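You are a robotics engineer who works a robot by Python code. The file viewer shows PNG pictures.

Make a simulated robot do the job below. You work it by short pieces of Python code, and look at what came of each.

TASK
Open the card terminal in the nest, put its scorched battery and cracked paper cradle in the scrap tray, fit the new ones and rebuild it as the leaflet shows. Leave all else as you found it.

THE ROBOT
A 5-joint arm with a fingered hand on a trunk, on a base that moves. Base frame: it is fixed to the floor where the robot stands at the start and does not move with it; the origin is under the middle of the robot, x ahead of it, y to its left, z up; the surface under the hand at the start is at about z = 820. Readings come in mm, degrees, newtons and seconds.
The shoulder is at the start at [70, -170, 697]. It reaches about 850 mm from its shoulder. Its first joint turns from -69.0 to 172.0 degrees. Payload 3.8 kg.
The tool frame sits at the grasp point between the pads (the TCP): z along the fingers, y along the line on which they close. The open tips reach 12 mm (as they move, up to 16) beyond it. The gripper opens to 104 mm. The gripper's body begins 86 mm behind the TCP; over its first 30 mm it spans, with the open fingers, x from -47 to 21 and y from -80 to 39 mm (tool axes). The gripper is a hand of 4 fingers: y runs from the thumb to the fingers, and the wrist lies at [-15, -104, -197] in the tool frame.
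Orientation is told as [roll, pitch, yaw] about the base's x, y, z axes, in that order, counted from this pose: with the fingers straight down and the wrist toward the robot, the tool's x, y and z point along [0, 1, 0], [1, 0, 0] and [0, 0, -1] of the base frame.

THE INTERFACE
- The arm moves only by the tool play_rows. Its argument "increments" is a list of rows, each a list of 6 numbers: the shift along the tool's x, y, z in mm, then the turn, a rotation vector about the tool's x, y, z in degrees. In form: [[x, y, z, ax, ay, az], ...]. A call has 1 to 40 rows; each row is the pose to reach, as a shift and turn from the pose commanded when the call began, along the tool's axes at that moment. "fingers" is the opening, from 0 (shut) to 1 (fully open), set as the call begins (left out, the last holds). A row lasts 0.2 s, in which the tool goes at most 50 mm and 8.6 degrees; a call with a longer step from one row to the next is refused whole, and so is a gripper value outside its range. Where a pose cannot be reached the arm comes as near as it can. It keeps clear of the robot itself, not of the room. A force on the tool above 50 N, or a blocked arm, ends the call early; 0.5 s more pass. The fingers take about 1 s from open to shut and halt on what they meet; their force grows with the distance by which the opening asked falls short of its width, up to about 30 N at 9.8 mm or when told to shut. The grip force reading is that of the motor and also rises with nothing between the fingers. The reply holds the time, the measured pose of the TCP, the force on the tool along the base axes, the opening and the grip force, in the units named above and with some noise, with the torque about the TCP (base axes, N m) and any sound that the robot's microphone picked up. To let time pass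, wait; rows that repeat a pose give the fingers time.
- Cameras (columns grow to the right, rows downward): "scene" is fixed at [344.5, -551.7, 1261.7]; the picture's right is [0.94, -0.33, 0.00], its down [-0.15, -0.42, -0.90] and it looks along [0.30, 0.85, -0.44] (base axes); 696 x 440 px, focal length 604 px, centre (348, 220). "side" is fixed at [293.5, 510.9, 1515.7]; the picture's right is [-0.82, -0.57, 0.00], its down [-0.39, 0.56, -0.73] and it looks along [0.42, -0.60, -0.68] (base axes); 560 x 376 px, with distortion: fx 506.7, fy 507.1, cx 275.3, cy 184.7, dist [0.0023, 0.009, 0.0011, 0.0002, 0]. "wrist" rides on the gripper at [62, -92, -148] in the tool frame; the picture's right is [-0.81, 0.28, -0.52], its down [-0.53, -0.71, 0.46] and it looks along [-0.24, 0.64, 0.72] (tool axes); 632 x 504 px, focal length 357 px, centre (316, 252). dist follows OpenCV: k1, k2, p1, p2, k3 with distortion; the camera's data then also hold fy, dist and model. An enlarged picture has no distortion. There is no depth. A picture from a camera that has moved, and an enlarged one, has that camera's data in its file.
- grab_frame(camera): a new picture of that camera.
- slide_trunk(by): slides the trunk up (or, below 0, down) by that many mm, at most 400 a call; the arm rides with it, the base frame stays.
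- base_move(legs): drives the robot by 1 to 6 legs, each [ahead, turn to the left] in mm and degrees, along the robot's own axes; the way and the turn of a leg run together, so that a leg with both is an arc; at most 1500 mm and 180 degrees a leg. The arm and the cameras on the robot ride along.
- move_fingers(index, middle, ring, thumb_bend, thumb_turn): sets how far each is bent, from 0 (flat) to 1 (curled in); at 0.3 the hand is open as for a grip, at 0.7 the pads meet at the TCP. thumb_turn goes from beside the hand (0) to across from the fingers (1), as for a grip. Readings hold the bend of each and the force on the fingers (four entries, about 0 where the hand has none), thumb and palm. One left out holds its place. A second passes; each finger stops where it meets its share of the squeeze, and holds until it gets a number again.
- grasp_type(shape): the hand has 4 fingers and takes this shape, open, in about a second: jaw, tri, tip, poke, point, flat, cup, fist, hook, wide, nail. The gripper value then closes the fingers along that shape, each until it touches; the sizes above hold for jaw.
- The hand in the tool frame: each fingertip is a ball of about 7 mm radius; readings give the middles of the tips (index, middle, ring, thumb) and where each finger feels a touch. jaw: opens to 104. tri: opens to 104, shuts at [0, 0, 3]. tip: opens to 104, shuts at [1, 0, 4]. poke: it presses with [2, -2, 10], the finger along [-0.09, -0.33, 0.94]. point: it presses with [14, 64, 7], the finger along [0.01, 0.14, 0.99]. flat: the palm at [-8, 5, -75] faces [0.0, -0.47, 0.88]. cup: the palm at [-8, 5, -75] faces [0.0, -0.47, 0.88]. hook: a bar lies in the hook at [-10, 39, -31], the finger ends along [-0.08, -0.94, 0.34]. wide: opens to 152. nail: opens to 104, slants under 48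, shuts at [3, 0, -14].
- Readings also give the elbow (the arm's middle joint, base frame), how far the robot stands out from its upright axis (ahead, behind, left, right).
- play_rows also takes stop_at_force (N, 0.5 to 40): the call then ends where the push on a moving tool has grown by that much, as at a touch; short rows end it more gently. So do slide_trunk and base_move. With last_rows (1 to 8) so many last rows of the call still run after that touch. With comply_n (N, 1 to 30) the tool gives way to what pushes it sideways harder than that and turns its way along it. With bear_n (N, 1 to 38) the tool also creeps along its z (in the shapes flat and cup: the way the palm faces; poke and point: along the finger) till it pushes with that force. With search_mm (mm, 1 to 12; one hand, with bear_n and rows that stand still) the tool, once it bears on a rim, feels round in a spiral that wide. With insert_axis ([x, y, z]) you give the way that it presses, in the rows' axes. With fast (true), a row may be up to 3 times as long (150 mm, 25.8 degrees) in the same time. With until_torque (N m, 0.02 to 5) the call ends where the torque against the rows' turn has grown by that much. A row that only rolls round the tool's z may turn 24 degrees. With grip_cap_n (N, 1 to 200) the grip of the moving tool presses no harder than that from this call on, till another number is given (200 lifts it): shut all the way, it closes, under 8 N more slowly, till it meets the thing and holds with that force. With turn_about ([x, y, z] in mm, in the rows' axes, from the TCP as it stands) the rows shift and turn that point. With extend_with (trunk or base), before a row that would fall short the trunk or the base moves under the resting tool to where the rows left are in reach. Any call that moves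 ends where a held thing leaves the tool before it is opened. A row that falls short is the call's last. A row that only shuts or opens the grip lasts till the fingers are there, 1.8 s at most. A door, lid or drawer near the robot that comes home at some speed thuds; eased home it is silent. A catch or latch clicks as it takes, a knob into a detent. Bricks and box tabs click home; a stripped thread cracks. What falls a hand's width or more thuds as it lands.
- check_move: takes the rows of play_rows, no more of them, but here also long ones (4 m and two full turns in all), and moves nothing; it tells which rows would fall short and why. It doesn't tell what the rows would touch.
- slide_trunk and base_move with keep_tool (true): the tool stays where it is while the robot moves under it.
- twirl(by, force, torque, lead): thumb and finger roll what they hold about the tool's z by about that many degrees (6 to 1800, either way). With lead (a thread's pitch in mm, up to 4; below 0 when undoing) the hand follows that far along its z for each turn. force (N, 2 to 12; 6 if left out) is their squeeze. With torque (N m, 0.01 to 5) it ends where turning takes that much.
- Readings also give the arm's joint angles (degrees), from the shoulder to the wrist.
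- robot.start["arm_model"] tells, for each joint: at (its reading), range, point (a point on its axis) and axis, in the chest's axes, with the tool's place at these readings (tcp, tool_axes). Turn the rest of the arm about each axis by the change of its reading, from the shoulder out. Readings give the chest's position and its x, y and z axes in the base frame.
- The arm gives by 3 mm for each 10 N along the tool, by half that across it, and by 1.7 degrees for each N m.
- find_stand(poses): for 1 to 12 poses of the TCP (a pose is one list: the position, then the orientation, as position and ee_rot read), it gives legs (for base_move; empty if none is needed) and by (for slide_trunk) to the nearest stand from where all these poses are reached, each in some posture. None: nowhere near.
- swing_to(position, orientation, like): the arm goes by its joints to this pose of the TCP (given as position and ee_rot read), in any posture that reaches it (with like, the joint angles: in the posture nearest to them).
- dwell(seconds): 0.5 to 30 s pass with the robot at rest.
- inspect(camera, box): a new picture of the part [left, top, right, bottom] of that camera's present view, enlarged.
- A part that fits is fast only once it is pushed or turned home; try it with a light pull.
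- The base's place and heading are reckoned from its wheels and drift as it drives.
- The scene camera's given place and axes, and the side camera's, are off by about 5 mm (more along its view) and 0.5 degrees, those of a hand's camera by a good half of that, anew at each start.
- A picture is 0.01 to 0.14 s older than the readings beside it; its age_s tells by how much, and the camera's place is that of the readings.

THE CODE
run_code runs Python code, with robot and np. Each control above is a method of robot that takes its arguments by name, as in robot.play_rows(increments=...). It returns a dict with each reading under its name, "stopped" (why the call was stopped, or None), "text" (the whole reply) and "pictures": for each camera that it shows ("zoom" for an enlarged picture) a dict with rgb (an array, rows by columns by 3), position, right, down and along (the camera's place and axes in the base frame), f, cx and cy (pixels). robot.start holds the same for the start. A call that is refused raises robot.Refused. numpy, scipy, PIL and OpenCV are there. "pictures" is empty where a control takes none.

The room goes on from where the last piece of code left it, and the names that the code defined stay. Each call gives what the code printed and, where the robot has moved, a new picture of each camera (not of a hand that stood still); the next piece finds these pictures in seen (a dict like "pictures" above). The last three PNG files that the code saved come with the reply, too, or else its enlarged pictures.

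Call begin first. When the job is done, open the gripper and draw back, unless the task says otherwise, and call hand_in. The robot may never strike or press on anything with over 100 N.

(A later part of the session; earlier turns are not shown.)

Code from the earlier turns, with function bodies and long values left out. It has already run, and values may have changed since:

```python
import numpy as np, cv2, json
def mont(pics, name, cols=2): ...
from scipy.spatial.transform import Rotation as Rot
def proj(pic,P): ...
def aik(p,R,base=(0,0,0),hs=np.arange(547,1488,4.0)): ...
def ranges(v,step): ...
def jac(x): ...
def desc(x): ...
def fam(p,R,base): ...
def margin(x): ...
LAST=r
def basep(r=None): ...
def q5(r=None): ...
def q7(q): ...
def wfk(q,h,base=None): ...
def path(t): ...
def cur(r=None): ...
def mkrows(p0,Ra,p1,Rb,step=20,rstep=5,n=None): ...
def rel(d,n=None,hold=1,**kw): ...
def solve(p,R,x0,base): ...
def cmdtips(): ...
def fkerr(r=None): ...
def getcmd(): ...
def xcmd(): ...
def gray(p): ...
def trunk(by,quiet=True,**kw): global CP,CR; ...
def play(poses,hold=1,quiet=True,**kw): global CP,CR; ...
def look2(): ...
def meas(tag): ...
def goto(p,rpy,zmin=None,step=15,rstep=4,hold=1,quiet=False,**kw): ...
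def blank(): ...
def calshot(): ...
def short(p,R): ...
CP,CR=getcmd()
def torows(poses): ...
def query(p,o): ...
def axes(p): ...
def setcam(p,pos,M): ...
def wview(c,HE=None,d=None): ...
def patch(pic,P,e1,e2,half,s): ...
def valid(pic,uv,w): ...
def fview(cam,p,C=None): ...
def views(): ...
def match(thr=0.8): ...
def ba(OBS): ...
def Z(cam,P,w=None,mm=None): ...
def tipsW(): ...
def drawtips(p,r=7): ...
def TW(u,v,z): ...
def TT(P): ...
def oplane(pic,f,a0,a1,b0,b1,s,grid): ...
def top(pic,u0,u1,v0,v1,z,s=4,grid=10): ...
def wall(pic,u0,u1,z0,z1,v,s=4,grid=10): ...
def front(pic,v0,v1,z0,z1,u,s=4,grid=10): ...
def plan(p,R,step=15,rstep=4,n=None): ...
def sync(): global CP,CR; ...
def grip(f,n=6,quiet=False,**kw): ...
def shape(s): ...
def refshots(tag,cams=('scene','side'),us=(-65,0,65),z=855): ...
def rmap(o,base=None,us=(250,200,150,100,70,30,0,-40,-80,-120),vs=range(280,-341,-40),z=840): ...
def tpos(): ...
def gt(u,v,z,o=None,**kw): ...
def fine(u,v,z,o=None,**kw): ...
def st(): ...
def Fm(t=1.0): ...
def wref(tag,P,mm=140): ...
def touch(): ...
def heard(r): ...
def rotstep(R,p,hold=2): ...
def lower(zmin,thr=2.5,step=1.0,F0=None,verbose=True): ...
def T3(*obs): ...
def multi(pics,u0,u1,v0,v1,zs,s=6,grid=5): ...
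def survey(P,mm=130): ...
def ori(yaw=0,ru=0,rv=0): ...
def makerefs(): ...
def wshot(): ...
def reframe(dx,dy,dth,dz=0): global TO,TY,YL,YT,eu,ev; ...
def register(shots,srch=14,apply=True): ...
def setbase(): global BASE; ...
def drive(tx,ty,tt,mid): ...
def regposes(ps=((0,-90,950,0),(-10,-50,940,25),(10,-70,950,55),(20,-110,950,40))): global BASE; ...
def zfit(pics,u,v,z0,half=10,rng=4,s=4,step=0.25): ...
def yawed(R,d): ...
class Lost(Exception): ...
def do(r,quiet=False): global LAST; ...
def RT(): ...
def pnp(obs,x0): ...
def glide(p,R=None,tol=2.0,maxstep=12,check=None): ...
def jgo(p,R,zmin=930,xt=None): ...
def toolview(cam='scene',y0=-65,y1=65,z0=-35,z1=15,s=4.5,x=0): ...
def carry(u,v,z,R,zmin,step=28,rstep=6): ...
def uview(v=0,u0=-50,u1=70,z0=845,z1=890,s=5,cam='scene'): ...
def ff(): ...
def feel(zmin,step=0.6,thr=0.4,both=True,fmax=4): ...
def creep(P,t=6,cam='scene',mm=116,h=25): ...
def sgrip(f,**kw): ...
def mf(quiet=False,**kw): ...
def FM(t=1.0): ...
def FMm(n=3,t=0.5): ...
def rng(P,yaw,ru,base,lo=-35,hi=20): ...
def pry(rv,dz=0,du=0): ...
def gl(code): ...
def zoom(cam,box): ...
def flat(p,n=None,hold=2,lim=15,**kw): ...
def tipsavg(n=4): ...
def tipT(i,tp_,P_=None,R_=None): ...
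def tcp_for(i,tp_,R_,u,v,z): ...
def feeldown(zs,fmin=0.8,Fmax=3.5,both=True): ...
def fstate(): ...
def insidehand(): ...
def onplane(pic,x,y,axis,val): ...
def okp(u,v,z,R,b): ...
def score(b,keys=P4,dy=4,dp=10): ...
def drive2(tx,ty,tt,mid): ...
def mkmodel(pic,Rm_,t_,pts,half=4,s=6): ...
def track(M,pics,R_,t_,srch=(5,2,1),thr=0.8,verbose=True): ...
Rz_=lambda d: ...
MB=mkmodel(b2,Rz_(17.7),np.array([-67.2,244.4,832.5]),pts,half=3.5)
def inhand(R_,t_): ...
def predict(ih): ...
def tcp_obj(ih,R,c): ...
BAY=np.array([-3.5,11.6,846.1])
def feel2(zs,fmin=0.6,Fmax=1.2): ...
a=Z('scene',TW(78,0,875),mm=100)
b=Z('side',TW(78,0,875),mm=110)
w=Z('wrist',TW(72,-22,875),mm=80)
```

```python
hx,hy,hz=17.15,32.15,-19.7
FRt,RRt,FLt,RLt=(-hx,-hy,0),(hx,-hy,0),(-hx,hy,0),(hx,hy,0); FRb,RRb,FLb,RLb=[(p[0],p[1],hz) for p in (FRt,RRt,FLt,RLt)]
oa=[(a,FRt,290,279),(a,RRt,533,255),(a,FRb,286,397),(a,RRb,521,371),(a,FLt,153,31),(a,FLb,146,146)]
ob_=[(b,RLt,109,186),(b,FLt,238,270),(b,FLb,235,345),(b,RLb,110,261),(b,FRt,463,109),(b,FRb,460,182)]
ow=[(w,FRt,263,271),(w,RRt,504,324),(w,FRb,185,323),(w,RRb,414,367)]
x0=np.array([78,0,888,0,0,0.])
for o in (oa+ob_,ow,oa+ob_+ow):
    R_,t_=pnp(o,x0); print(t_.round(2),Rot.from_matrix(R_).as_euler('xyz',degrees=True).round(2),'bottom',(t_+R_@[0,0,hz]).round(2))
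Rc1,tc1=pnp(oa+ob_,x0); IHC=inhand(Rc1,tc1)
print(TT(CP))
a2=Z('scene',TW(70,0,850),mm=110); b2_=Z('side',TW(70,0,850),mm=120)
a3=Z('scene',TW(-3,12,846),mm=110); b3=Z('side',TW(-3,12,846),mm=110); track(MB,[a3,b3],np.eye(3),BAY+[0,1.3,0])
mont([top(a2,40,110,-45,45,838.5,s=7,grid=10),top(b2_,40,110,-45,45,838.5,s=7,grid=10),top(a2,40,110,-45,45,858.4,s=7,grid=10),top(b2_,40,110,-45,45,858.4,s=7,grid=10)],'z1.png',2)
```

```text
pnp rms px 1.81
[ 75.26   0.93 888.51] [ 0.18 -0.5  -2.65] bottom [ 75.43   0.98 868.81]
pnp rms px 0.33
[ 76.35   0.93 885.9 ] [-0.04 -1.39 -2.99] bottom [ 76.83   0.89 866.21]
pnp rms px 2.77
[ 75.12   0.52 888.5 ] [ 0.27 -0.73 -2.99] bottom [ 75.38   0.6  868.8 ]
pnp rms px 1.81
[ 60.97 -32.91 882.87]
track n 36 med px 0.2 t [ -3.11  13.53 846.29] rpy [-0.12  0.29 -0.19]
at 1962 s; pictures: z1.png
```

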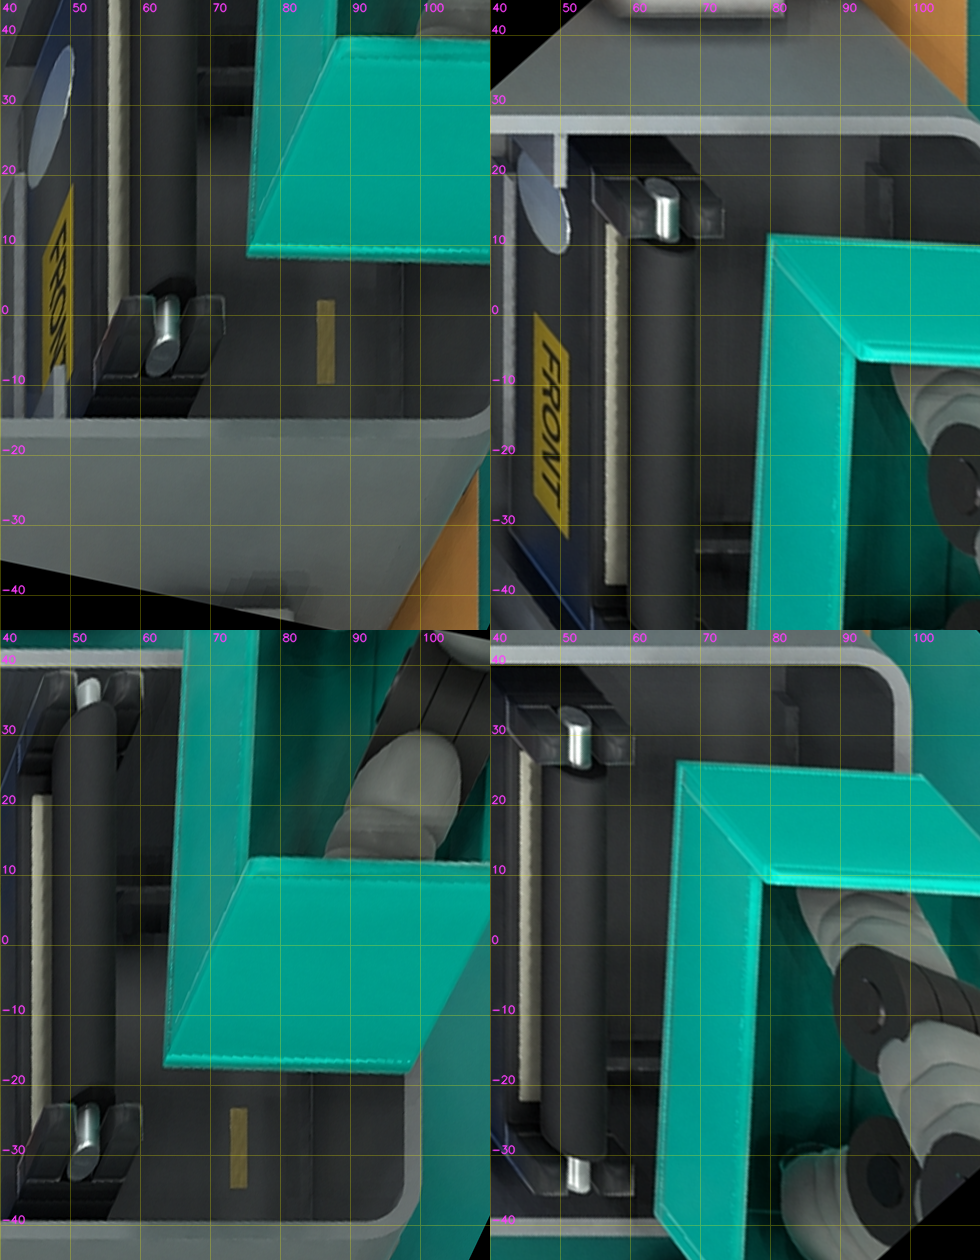

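```python
Rcs=yawed(CR,2.55); CS=np.array([77.7,0.6,856.0]); Pcs=tcp_obj(IHC,Rcs,CS); print(Pcs)
fine(Pcs[0],Pcs[1],883,Rcs,zmin=883,step=5,rstep=1)
feel2([878,874,870,866],fmin=2.5,Fmax=0.8)
R_,t_=predict(IHC); print(t_)
a=Z('scene',TW(78,0,862),mm=100); b=Z('side',TW(78,0,862),mm=110)
def overlay(pic,R_,t_,edges,col=(255,0,255)):
    im=pic['rgb'].copy()
    for p,q in edges:
        A=proj(pic,TW(*(R_@np.array(p,float)+t_))); B=proj(pic,TW(*(R_@np.array(q,float)+t_)))
        cv2.line(im,tuple(int(round((x-0.5)*16)) for x in A),tuple(int(round((x-0.5)*16)) for x in B),col,1,cv2.LINE_AA,4)
    return dict(pic,rgb=im)
CE=[(FRt,RRt),(FLt,RLt),(FRt,FRb),(RRt,RRb),(FLt,FLb),(RLt,RLb),(FRb,RRb),(FRb,FLb),(FLb,RLb)]
mont([overlay(a,Rz_(-0.19),np.r_[CS[:2],t_[2]],CE),overlay(b,Rz_(-0.19),np.r_[CS[:2],t_[2]],CE)],'z1.png',2)
```

```text
[ 64.93 -33.84 850.37]
T cmd [ 64.92 -33.79 883.23] [-0.03  0.03 64.37] read [ 63.22 -32.38 883.1 ] [-0.2, 0.1, 64.4] F [1.6, -0.5, -0.2] w 157.1 
878.0 [0.  0.  0.1 0.1] - [-0.31 -0.25  0.06] []
874.0 [0.  0.  0.1 0.1] - [-0.26  0.05  0.05] []
870.0 [0.1 0.1 0.  0. ] - [ 0.14 -0.04  0.09] []
866.0 [0.  3.7 0.  0. ]  [-, [-14.6, 9.0, 14.3], -, -] [-1.05  1.25  3.2 ] []
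[ 77.69   0.65 871.64]
at 1969 s; pictures: scene, wrist, side, z1.png
```

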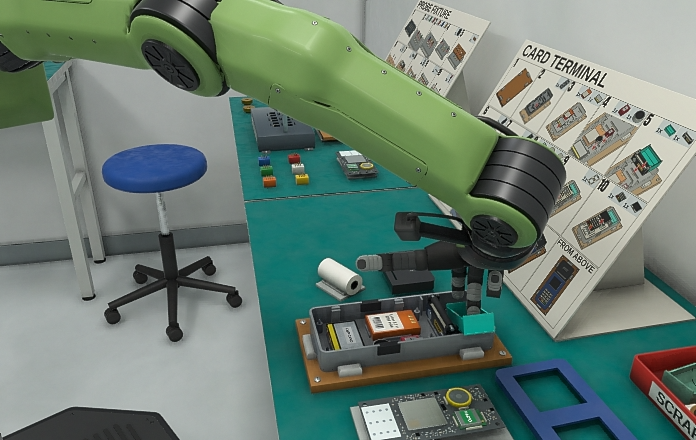

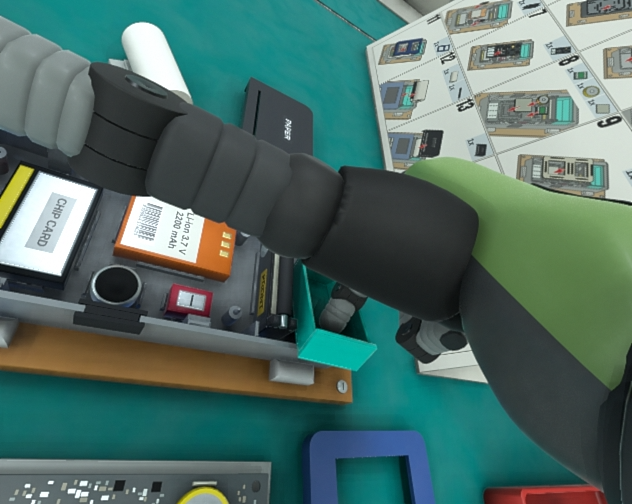

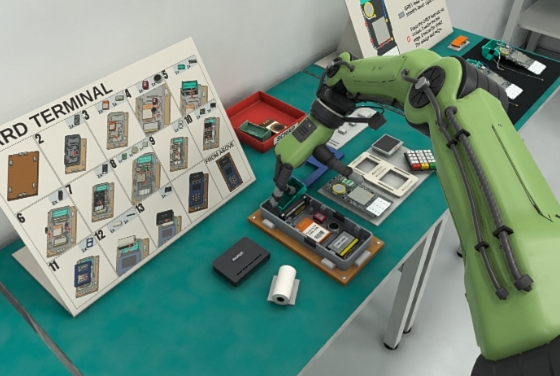

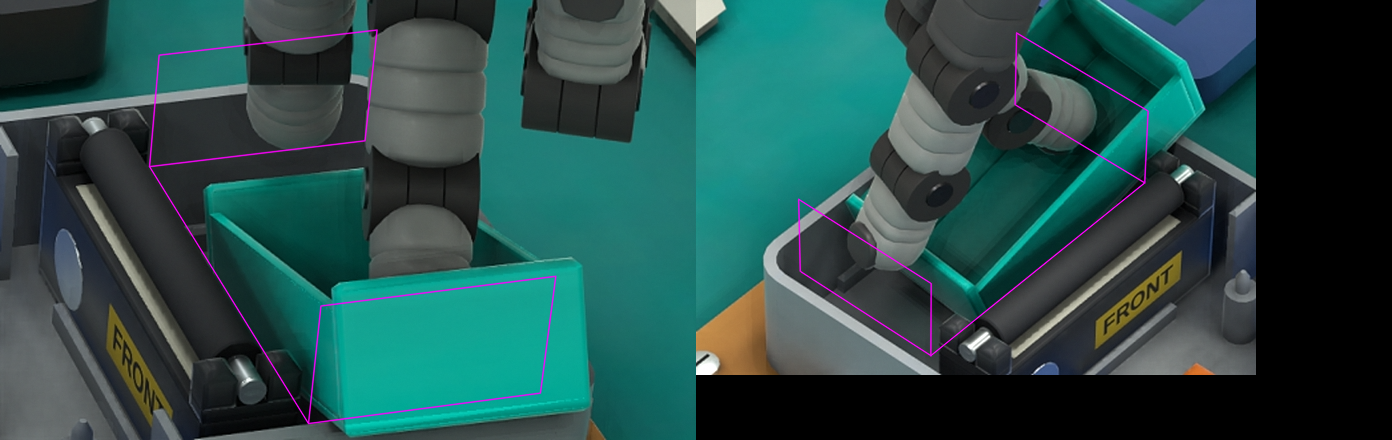

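```python
print(LAST['text'][:600])
trunk(2.5); print(ff(),touch(),FM(0.5)[0]); tp=tipsavg(2); print(tp.round(1)); print([tipT(i,tp).round(1) for i in (0,1)])
a=Z('scene',TW(78,-10,856),mm=100); b=Z('side',TW(78,-10,856),mm=120); w=Z('wrist',TW(72,-30,860),mm=90)
mont([a,b,w],'z1.png',2)
```

```text
time: 1969.3
position: [658.8, -64.3, 867.3]
ee_rot: [-0.3, 0.1, 64.4]
contact_force: [-1.2, 1.1, 4.0]
mean force: [-1.05, 1.25, 3.2]
moment: [0.04, -0.04, 0.05]
width: 157.1
finger_force: 1.7
shape: fingers
bend: [0.31, 0.66, 1.0, 0.0, 0.01]
finger forces: [0.0, 3.7, 0.0, 0.1, 0.0, 0.0]
fingertips: [[6.4, 56.3, 3.4], [-9.8, 10.3, 5.1], [-24.7, -10.3, -61.9], [106.7, -46.7, -90.2]]
touch: [-, [-14.6, 9.0, 14.3], -, -]
joint angles: [-55.3, 102.6, 0.0, 42.8, 0.0, 71.8, 67.2]
elbow: [414.7, -9.6, 1177.3]
trunk travel left (down, up): [-609.0, 331.0]
robot x, y, heading: [93.3, 403.7, 21.8]
stand
[0.  0.  0.1 0. ] - [0.25 0.08 0.13]
[[  6.4  56.3   3.4]
 [ -9.7  10.9   6.1]
 [-24.7 -10.3 -61.9]
 [106.7 -46.7 -90.2]]
[array([ 77.6,  21.4, 865.1]), array([ 77.7, -26.7, 862.4])]
at 1971 s; pictures: scene, wrist, side, z1.png
```

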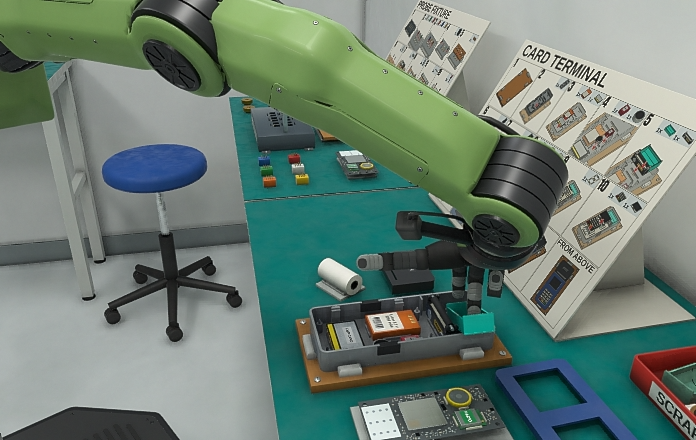

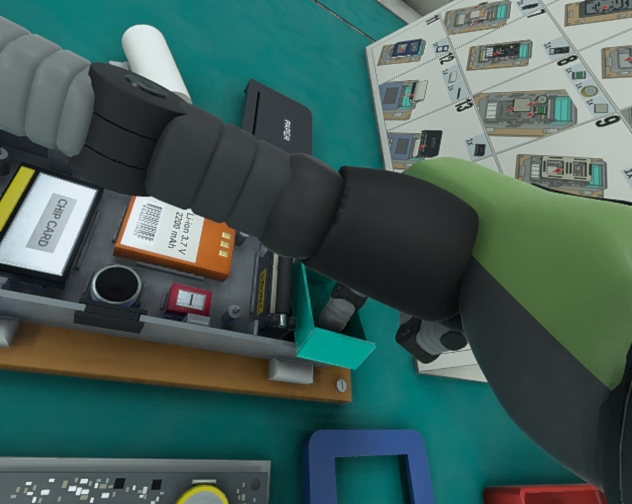

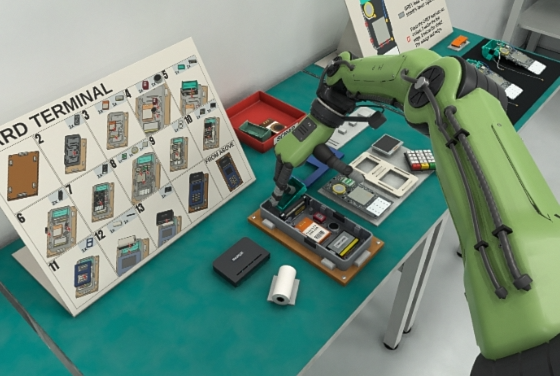

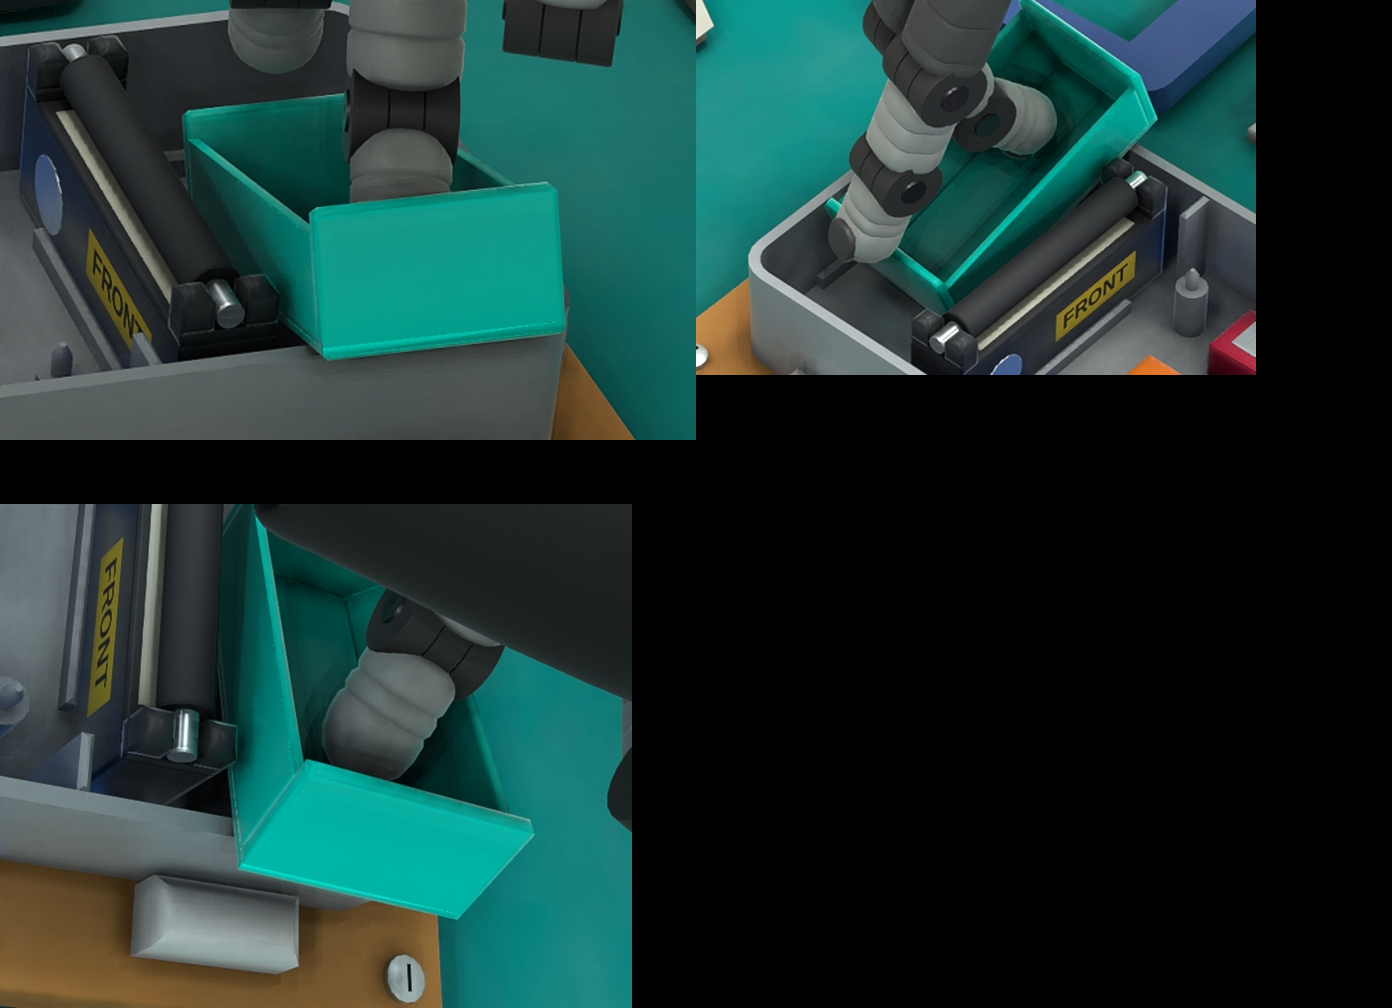

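```python
oa=[(a,FRt,312,213),(a,RRt,557,189),(a,FRb,325,360),(a,RRb,566,331),(a,FLt,185,114)]
ob_=[(b,FRt,443,78),(b,FRb,461,119),(b,FLt,245,293),(b,RLt,130,206)]
R_,t_=pnp(oa+ob_,np.array([78,-10,865,-0.4,0,0.])); print(t_.round(2),Rot.from_matrix(R_).as_euler('xyz',degrees=True).round(2))
for n,p in dict(FRt=FRt,RRt=RRt,FLt=FLt,RLt=RLt,FRb=FRb,RRb=RRb,FLb=FLb,RLb=RLb).items(): print(n,(R_@np.array(p)+t_).round(1))
Rc2,tc2=R_,t_
for d in [(0,5),(0,10),(0,15),(0,20),(0,25)]:
    p=TT(CP); print(d,[(TT(q[0]).round(1)) for q in plan(TW(p[0]+d[0],p[1]+d[1],p[2]),CR,n=1)])
```

```text
pnp rms px 2.22
[ 78.03 -11.43 868.94] [-21.96  -2.07  -4.22]
FRt [ 58.3 -39.9 880.3]
RRt [ 92.5 -42.4 881.6]
FLt [ 63.6  19.5 856.3]
RLt [ 97.7  17.  857.5]
FRb [ 58.4 -47.3 862.1]
RRb [ 92.6 -49.8 863.3]
FLb [ 63.7  12.1 838. ]
RLb [ 97.9   9.6 839.3]
(0, 5) [array([ 64.9, -28.8, 862.8])]
(0, 10) [array([ 64.9, -23.8, 857.6])]
(0, 15) [array([ 64.9, -18.8, 852.8])]
(0, 20) [array([ 64.9, -13.8, 848.4])]
(0, 25) [array([ 64.9,  -8.8, 844.3])]
at 1971 s; pictures: none, as the robot has not moved
```

```python
for dz in (6,8,30): trunk(dz); print(ff(),FM(0.5)[0])
do(robot.play_rows(increments=[[0]*6],grip_cap_n=200),True)
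shape('poke'); robot.dwell(seconds=1.5); tp=tipsavg(2); print(tp.round(1))
Rk=ori(62)
Pk=tcp_for(0,tp,Rk,80,2,852.5); print(Pk,[tipT(i,tp,TW(*Pk),Rk).round(1) for i in range(4)])
fine(Pk[0],Pk[1],895,Rk,zmin=895)
a=Z('scene',TW(78,0,890),mm=170); b=Z('side',TW(78,0,890),mm=190)
mont([a,b],'z1.png',2)
```

```text
[0.  0.1 0.1 0.1] [ 0.25 -0.08  0.17]
[0.1 0.1 0.1 0.1] [-0.3   0.06  0.14]
[0.1 0.1 0.  0. ] [ 0.    0.24 -0.33]
[[  1.6   0.5   3.1]
 [ -9.2  -2.9 -47.2]
 [-24.9  -6.6 -55.4]
 [  5.9  -2.9 -41.4]]
[ 81.18   0.81 855.6 ] [array([ 80. ,   2. , 852.5]), array([ 87.9,  -6.1, 902.8]), array([100.1, -16.7, 911. ]), array([ 74.6,   1. , 897. ])]
T cmd [ 81.34   1.1  894.85] [ 0.06 -0.06 55.83] read [ 81.26   1.66 895.1 ] [0.2, 0.0, 55.6] F [0.0, -0.1, 0.5] w 0.0
at 1983 s; pictures: scene, wrist, side, z1.png
```

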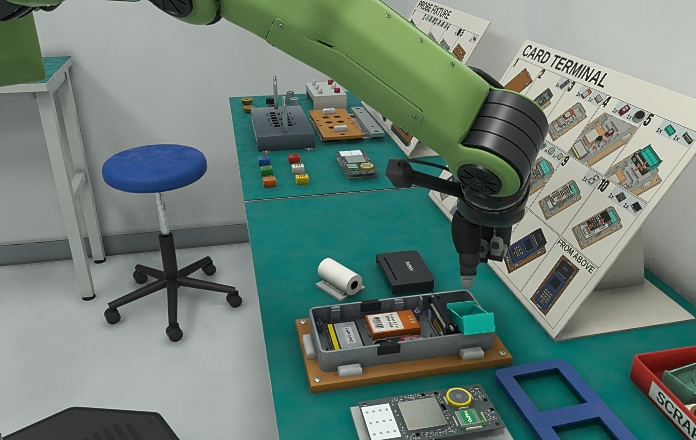

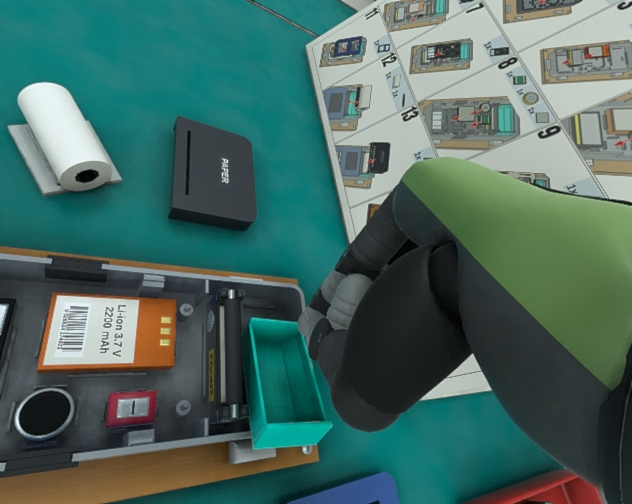

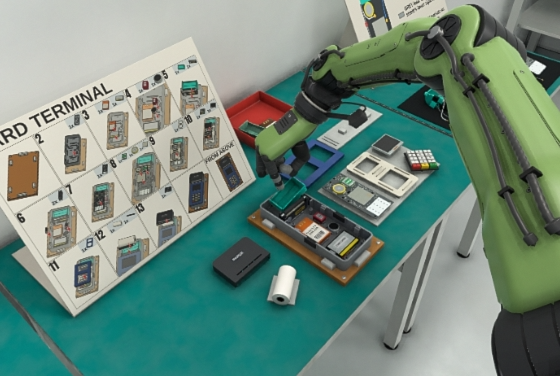

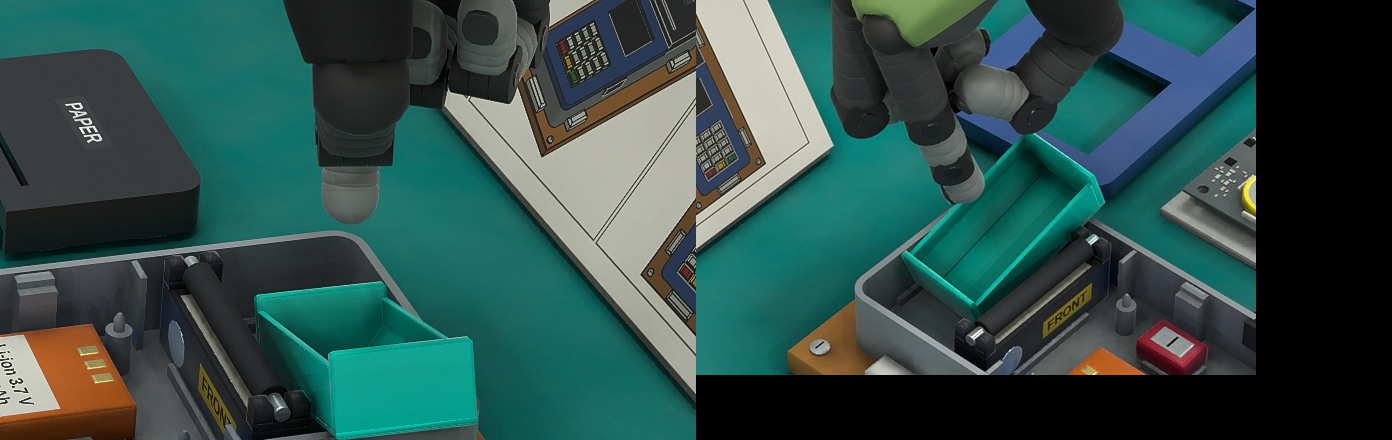

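```python
feel2([872,864,860,857.5,855.5])
a=Z('scene',TW(78,0,860),mm=110); b=Z('side',TW(78,0,860),mm=130)
mont([a,b],'z1.png',2)
p=TT(CP)
for dv in (5,10,20):
    for d in (0,3,6,9): print(dv,d,TT(plan(TW(p[0]-dv*0.1,p[1]+dv,p[2]),yawed(CR,d),n=1)[0][0])[2].round(1),end='; ')
    print()
```

```text
872.0 [0.1 0.  0.  0. ] - [-0.4   0.06 -0.14] []
864.0 [0.  0.1 0.1 0.1] - [-0.2  -0.18 -0.01] []
860.0 [0.1 0.1 0.  0.1] - [-0.02  0.16  0.2 ] []
857.5 [0.  0.  0.1 0.1] - [-0.2   0.04 -0.07] []
855.5 [0.1 0.  0.  0. ] - [-0.46  0.23  0.54] []
5 0 851.6; 5 3 860.7; 5 6 870.3; 5 9 880.5; 
10 0 847.9; 10 3 856.7; 10 6 866.0; 10 9 875.7; 
20 0 841.4; 20 3 849.6; 20 6 858.2; 20 9 867.2;
at 1989 s; pictures: scene, wrist, side, z1.png
```

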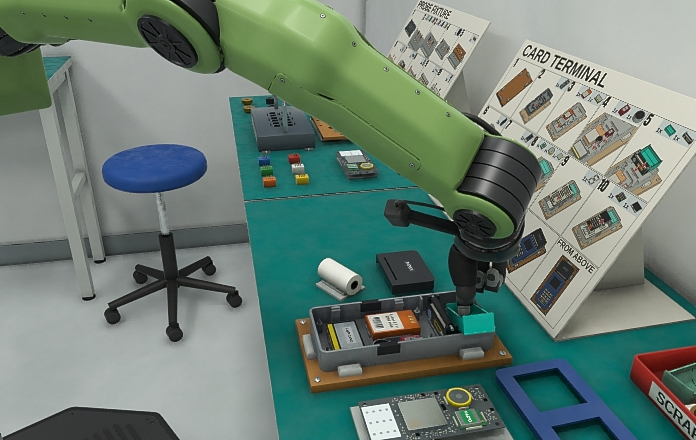

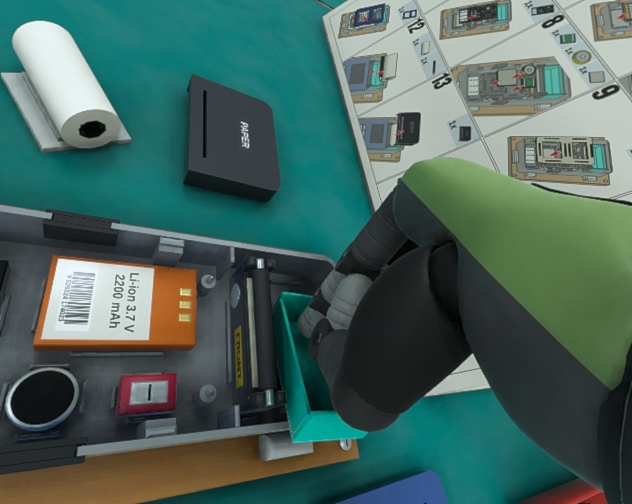

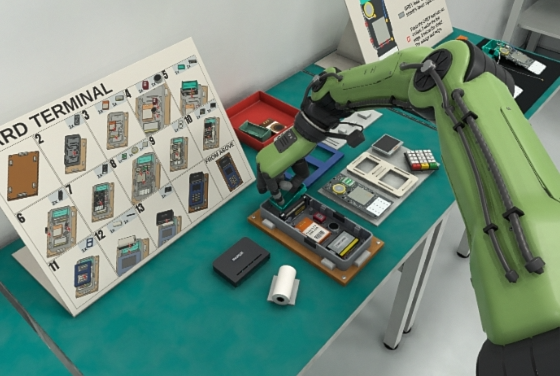

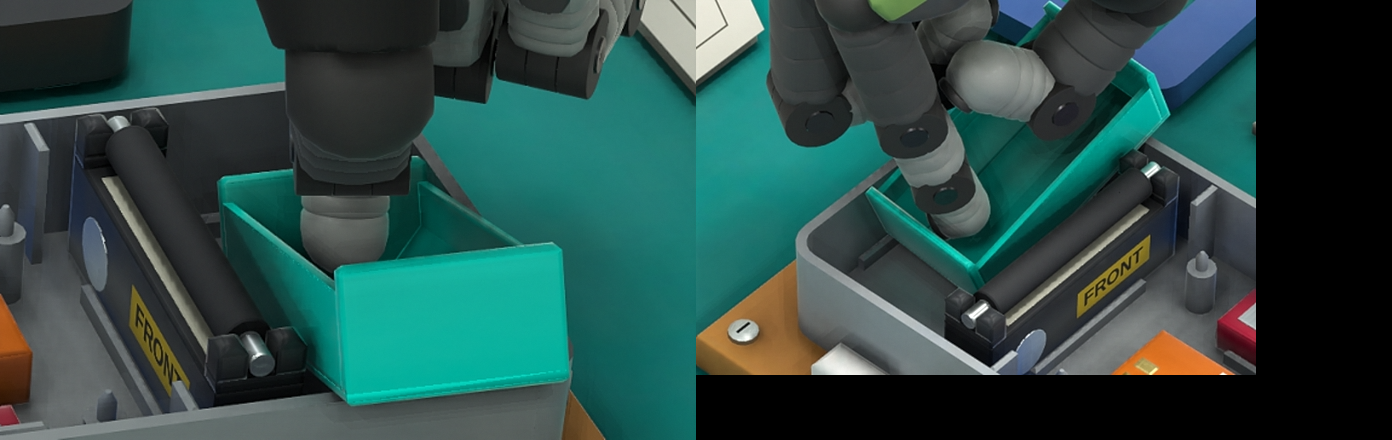

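```python
def drag(du,dv,n,fmax=2.5):
    for i in range(n):
        p=TT(CP); flat(TW(p[0]+du,p[1]+dv,p[2])); h_=heard(LAST); F=FM(0.5)[0]
        print(TT(CP).round(1),ff(),touch(),F,h_+heard(LAST))
        if ff()[0]>fmax or np.linalg.norm(F)>fmax+0.5: break
drag(-0.3,2.5,5)
a=Z('scene',TW(78,0,860),mm=110); b=Z('side',TW(78,0,860),mm=130)
mont([a,b],'z1.png',2)
```

```text
[ 81.    3.6 855.5] [0.1 0.  0.  0.1] - [ 0.7  -0.22 -0.44] []
[ 80.7   6.1 855.5] [0.2 0.  0.1 0. ] - [-0.57 -0.16  0.17] []
[ 80.4   8.6 855.5] [0.2 0.1 0.1 0. ] - [-0.18 -0.3   0.52] []
[ 80.1  11.1 855.5] [0.1 0.  0.  0. ] - [ 0.15 -0.5   0.4 ] []
[ 79.8  13.6 855.5] [0.  0.  0.  0.1] - [0.21 0.42 0.15] []
at 1997 s; pictures: scene, wrist, side, z1.png
```

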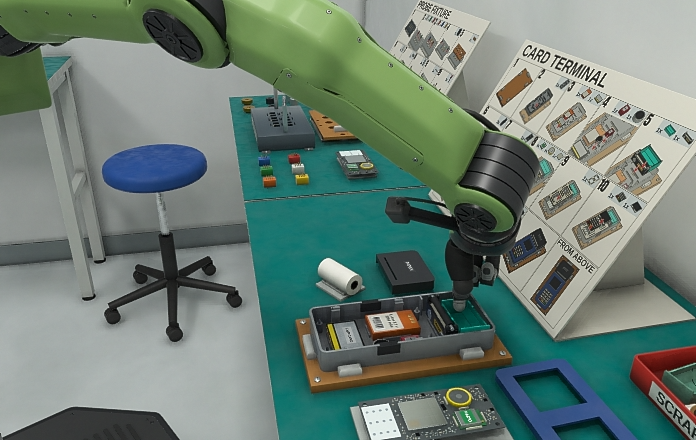

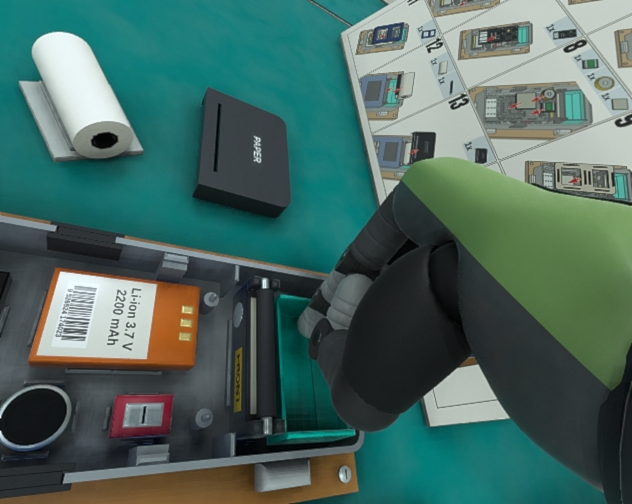

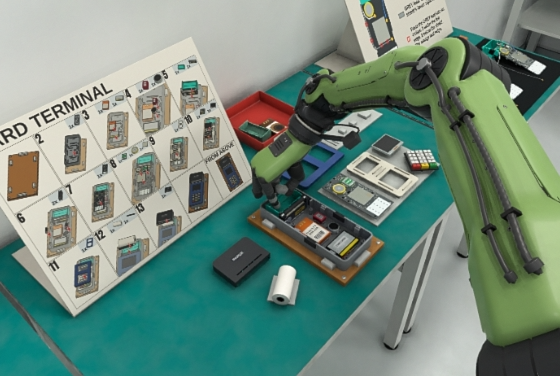

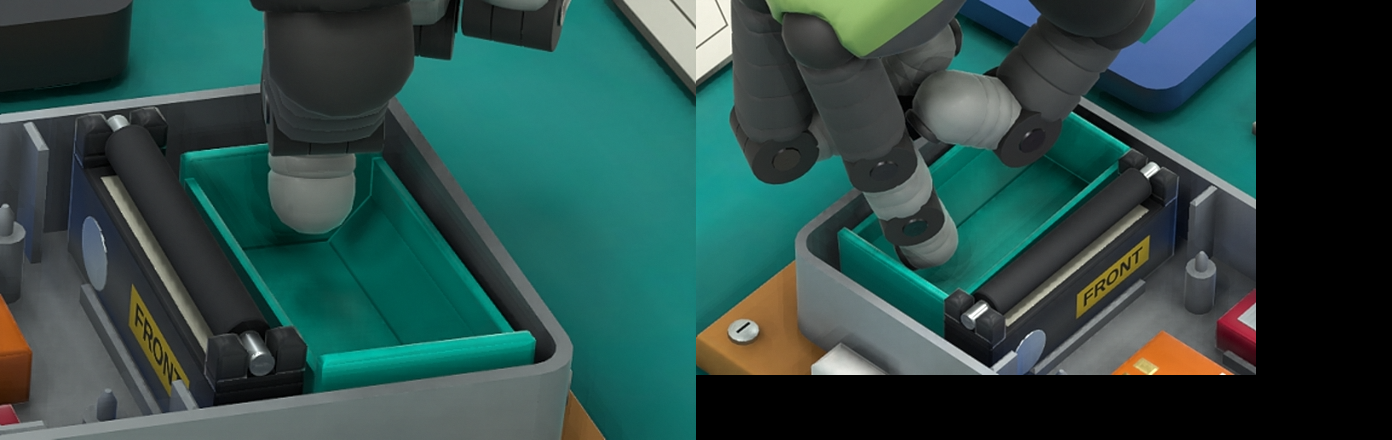

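```python
a=Z('scene',TW(78,0,856),mm=80); b=Z('side',TW(78,0,856),mm=100)
CE2=[(FRt,RRt),(FLt,RLt),(FRt,FLt),(RRt,RLt)]
mont([overlay(a,Rz_(-0.19),CS,CE2),overlay(b,Rz_(-0.19),CS,CE2),a,b],'z1.png',2)
```

```text
at 1997 s; pictures: z1.png
```

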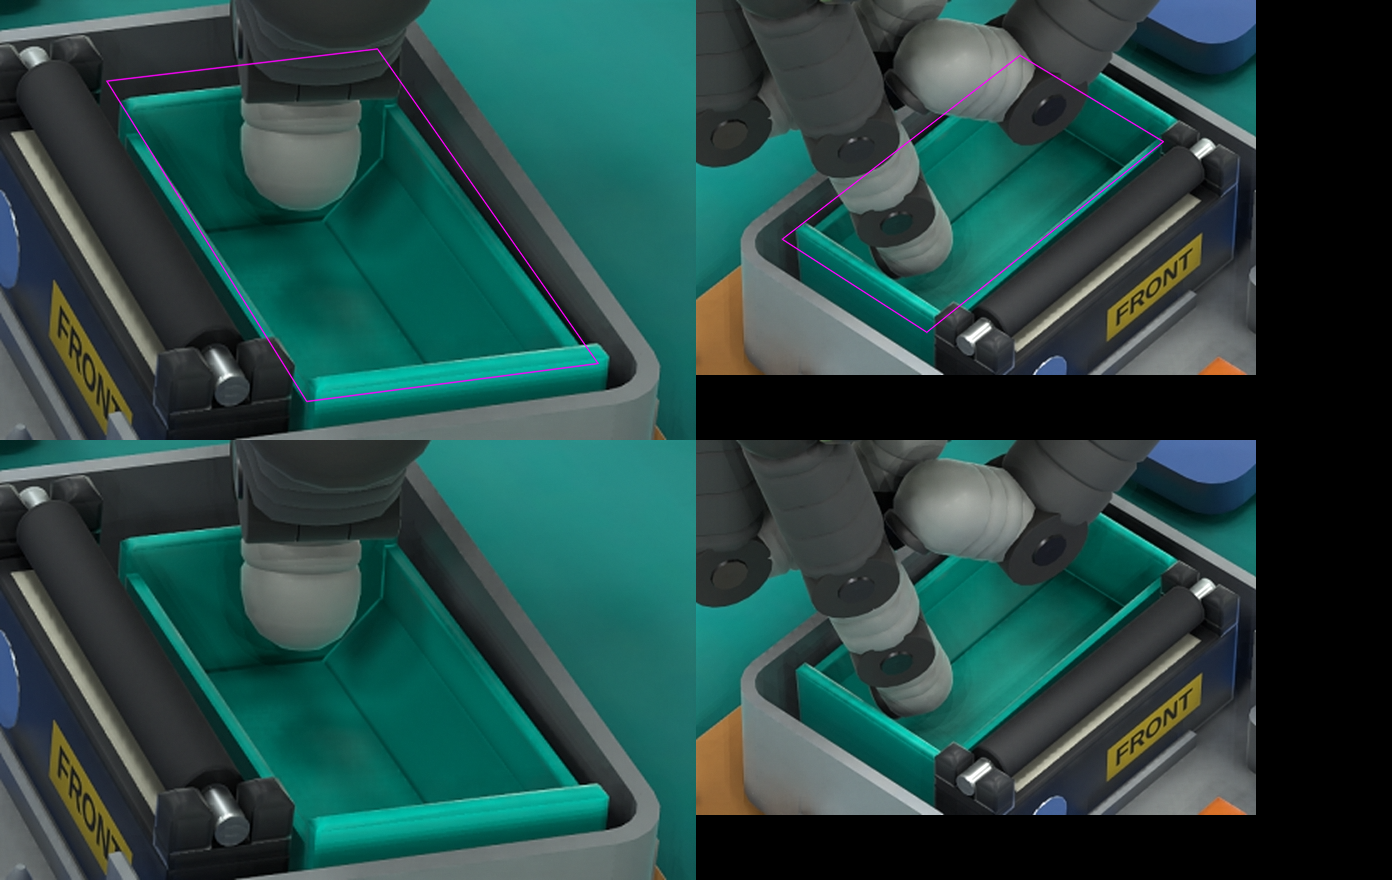

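```python
feel2([853.5])
drag(-0.4,2.0,2,fmax=1.2)
drag(-0.2,1.0,5,fmax=1.0)
a=Z('scene',TW(78,0,856),mm=80); b=Z('side',TW(78,0,856),mm=100)
mont([overlay(a,Rz_(-0.19),CS,CE2),overlay(b,Rz_(-0.19),CS,CE2)],'z1.png',2)
```

```text
853.5 [0.  0.1 0.  0.1] - [-0.35 -0.23 -0.13] []
[ 79.4  15.6 853.5] [0.  0.1 0.  0.1] - [ 0.25 -0.01 -0.05] []
[ 79.   17.6 853.5] [0.  0.  0.1 0. ] - [0.14 0.27 0.21] []
[ 78.8  18.6 853.5] [0.  0.1 0.  0.1] - [ 0.12 -0.28  0.02] []
[ 78.6  19.6 853.5] [0.2 0.  0.  0.1] - [-0.15  0.25 -0.4 ] []
[ 78.4  20.6 853.5] [0.2 0.  0.1 0. ] - [ 0.06 -0.32  0.52] []
[ 78.2  21.6 853.5] [0.2 0.  0.  0.1] - [-0.05 -0.5   0.18] []
[ 78.   22.6 853.5] [0.1 0.1 0.  0. ] - [-0.04 -0.49  0.29] []
at 2009 s; pictures: scene, wrist, side, z1.png
```

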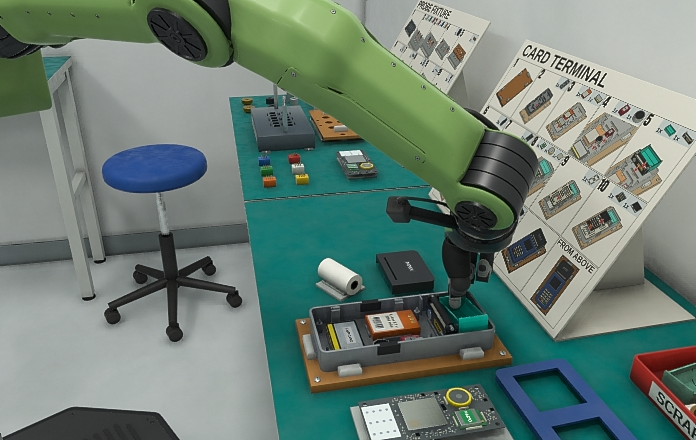

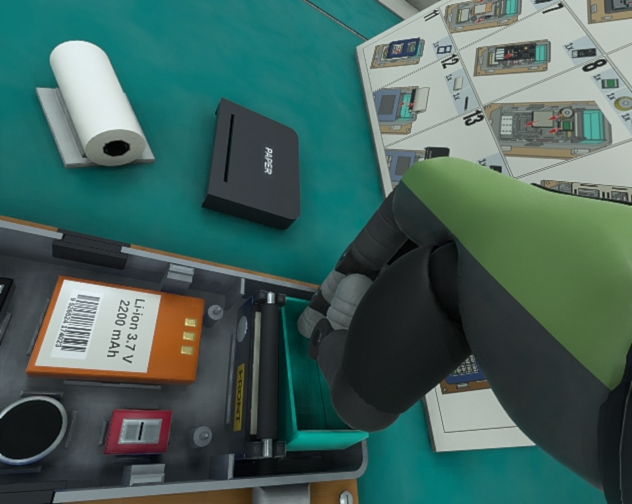

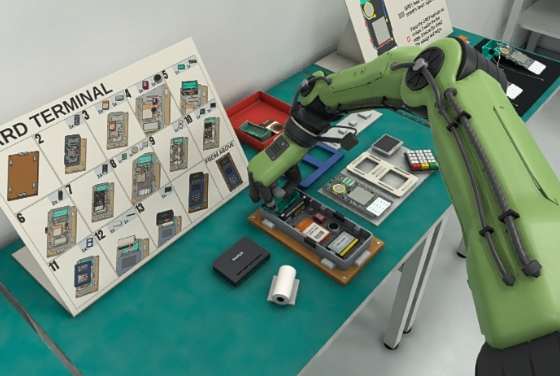

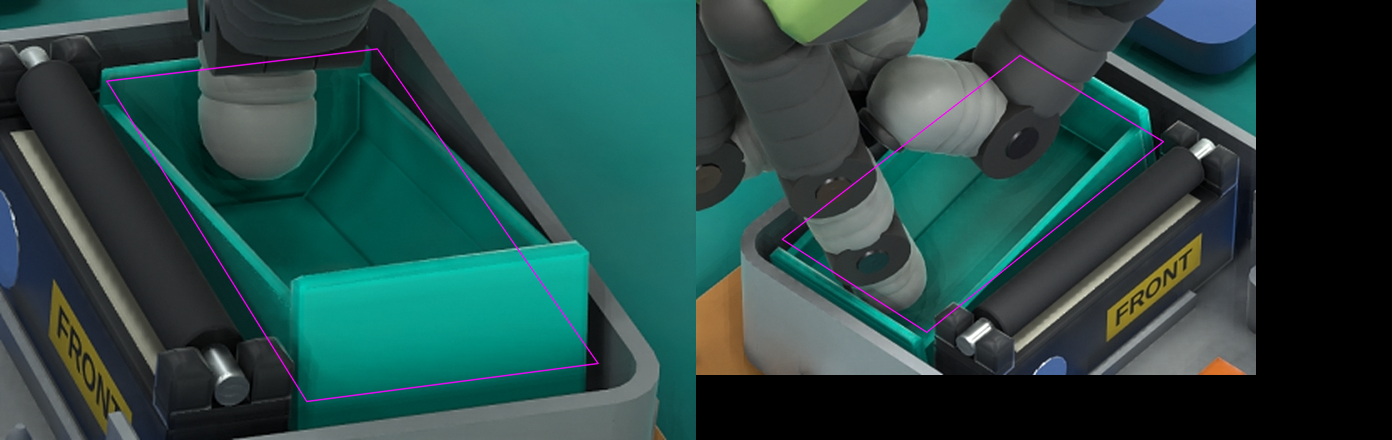

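```python
drag(0,-1.5,4,fmax=1.5)
a=Z('scene',TW(78,0,856),mm=80); b=Z('side',TW(78,0,856),mm=100)
mont([overlay(a,Rz_(-0.19),CS,CE2),overlay(b,Rz_(-0.19),CS,CE2)],'z1.png',2)
```

```text
[ 78.   21.1 853.5] [0.2 0.  0.  0. ] - [ 0.17 -0.03  0.19] []
[ 78.   19.6 853.5] [0.2 0.1 0.  0. ] - [-0.35 -0.32 -0.18] []
[ 78.   18.1 853.5] [0.  0.  0.1 0. ] - [ 0.33 -0.23 -0.06] []
[ 78.   16.6 853.5] [0.  0.  0.1 0. ] - [ 0.28 -0.3  -0.02] []
at 2014 s; pictures: scene, wrist, side, z1.png
```

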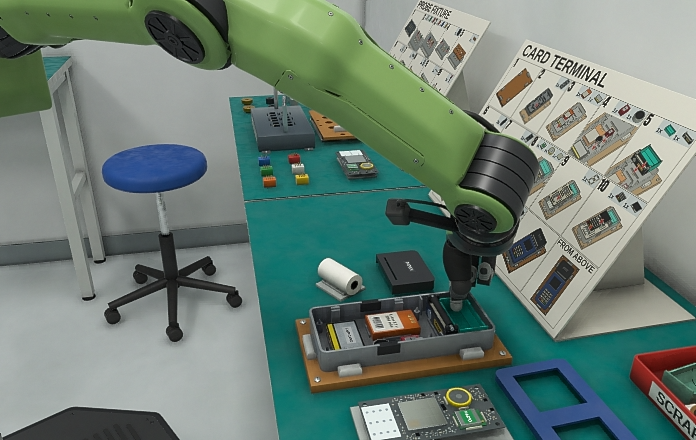

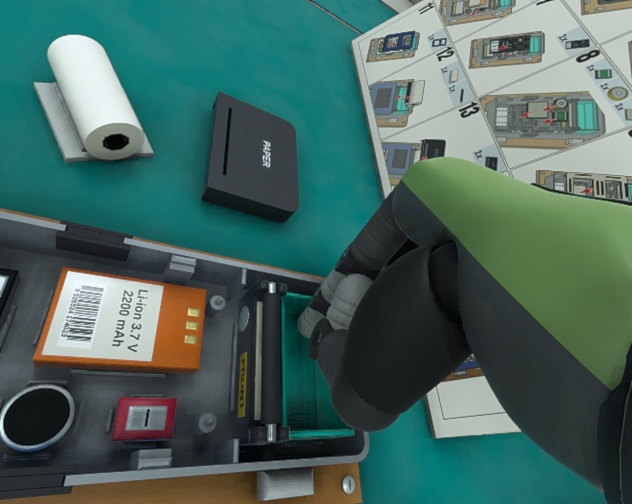

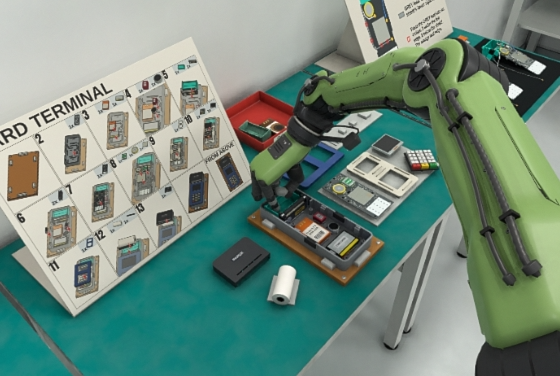

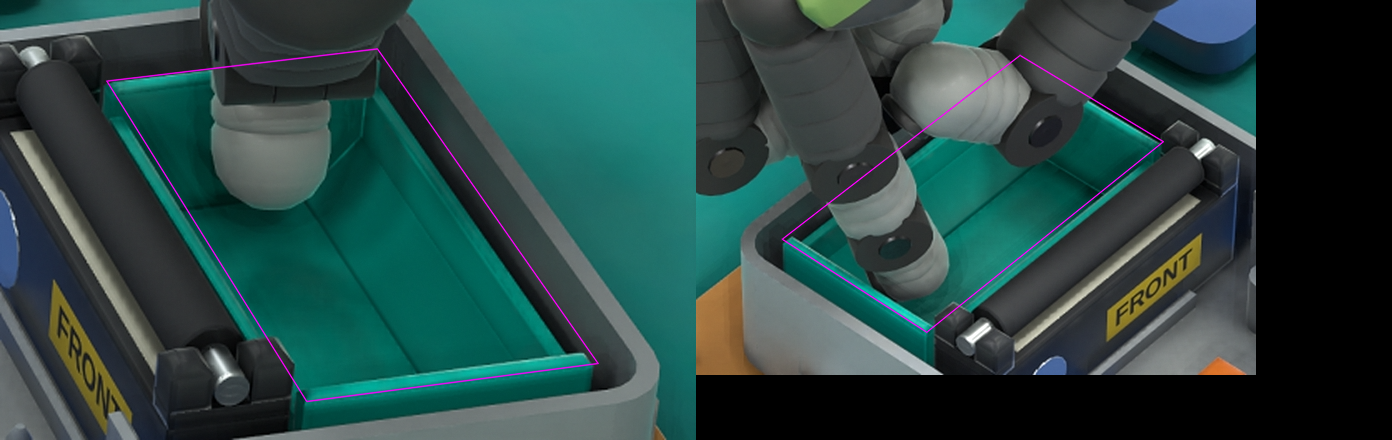

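```python
p=TT(CP); q=tcp_for(0,tp,CR,77.4,0.5,850); print(q)
flat(TW(q[0],q[1],p[2]),n=8); st(); print(ff())
def press(z0,dz=0.7,n=14,Fmax=7):
    for i in range(n):
        trunk(z0-i*dz-CP[2]); h_=heard(LAST); F=FM(0.5)[0]; h_+=heard(LAST); print(round(CP[2],1),ff(),touch(),F,h_)
        if h_ or F[2]>Fmax: break
press(851,0.8)
a=Z('scene',TW(78,0,856),mm=80); b=Z('side',TW(78,0,856),mm=100)
mont([overlay(a,Rz_(-0.19),CS,CE2),overlay(b,Rz_(-0.19),CS,CE2)],'z1.png',2)
```

```text
[ 78.68  -0.59 853.1 ]
T cmd [ 78.68  -0.59 853.52] [ 0.06 -0.06 56.96] read [ 77.61   0.06 854.2 ] [-0.3, 0.0, 57.1] F [0.6, 0.5, -0.6] w 0.0 
[0.1 0.1 0.  0. ]
851.0 [0.  0.  0.1 0. ] - [-0.24  0.06  0.08] []
850.2 [0.  0.  0.1 0. ] - [ 0.5  -0.03 -0.13] []
849.4 [0.  0.  0.1 0. ] - [0.48 0.04 0.22] []
848.6 [0.  0.1 0.  0.1] - [-0.21  0.14 -0.25] []
847.8 [0. 0. 0. 0.] - [-0.23 -0.3   0.16] []
847.0 [0.1 0.  0.1 0. ] - [0.41 0.12 0.16] []
846.2 [0.  0.  0.1 0.1] - [ 0.23 -0.25  0.17] []
845.4 [0.3 0.  0.  0. ]  [[5.3, 4.6, 11.1], -, -, -] [-0.11  0.29  0.14] []
   >> heard: snap
844.6 [2.2 0.1 0.  0. ]  [[6.6, 1.8, 10.7], -, -, -] [ 0.11 -0.1   1.28] ['heard: snap']
at 2026 s; pictures: scene, wrist, side, z1.png
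```

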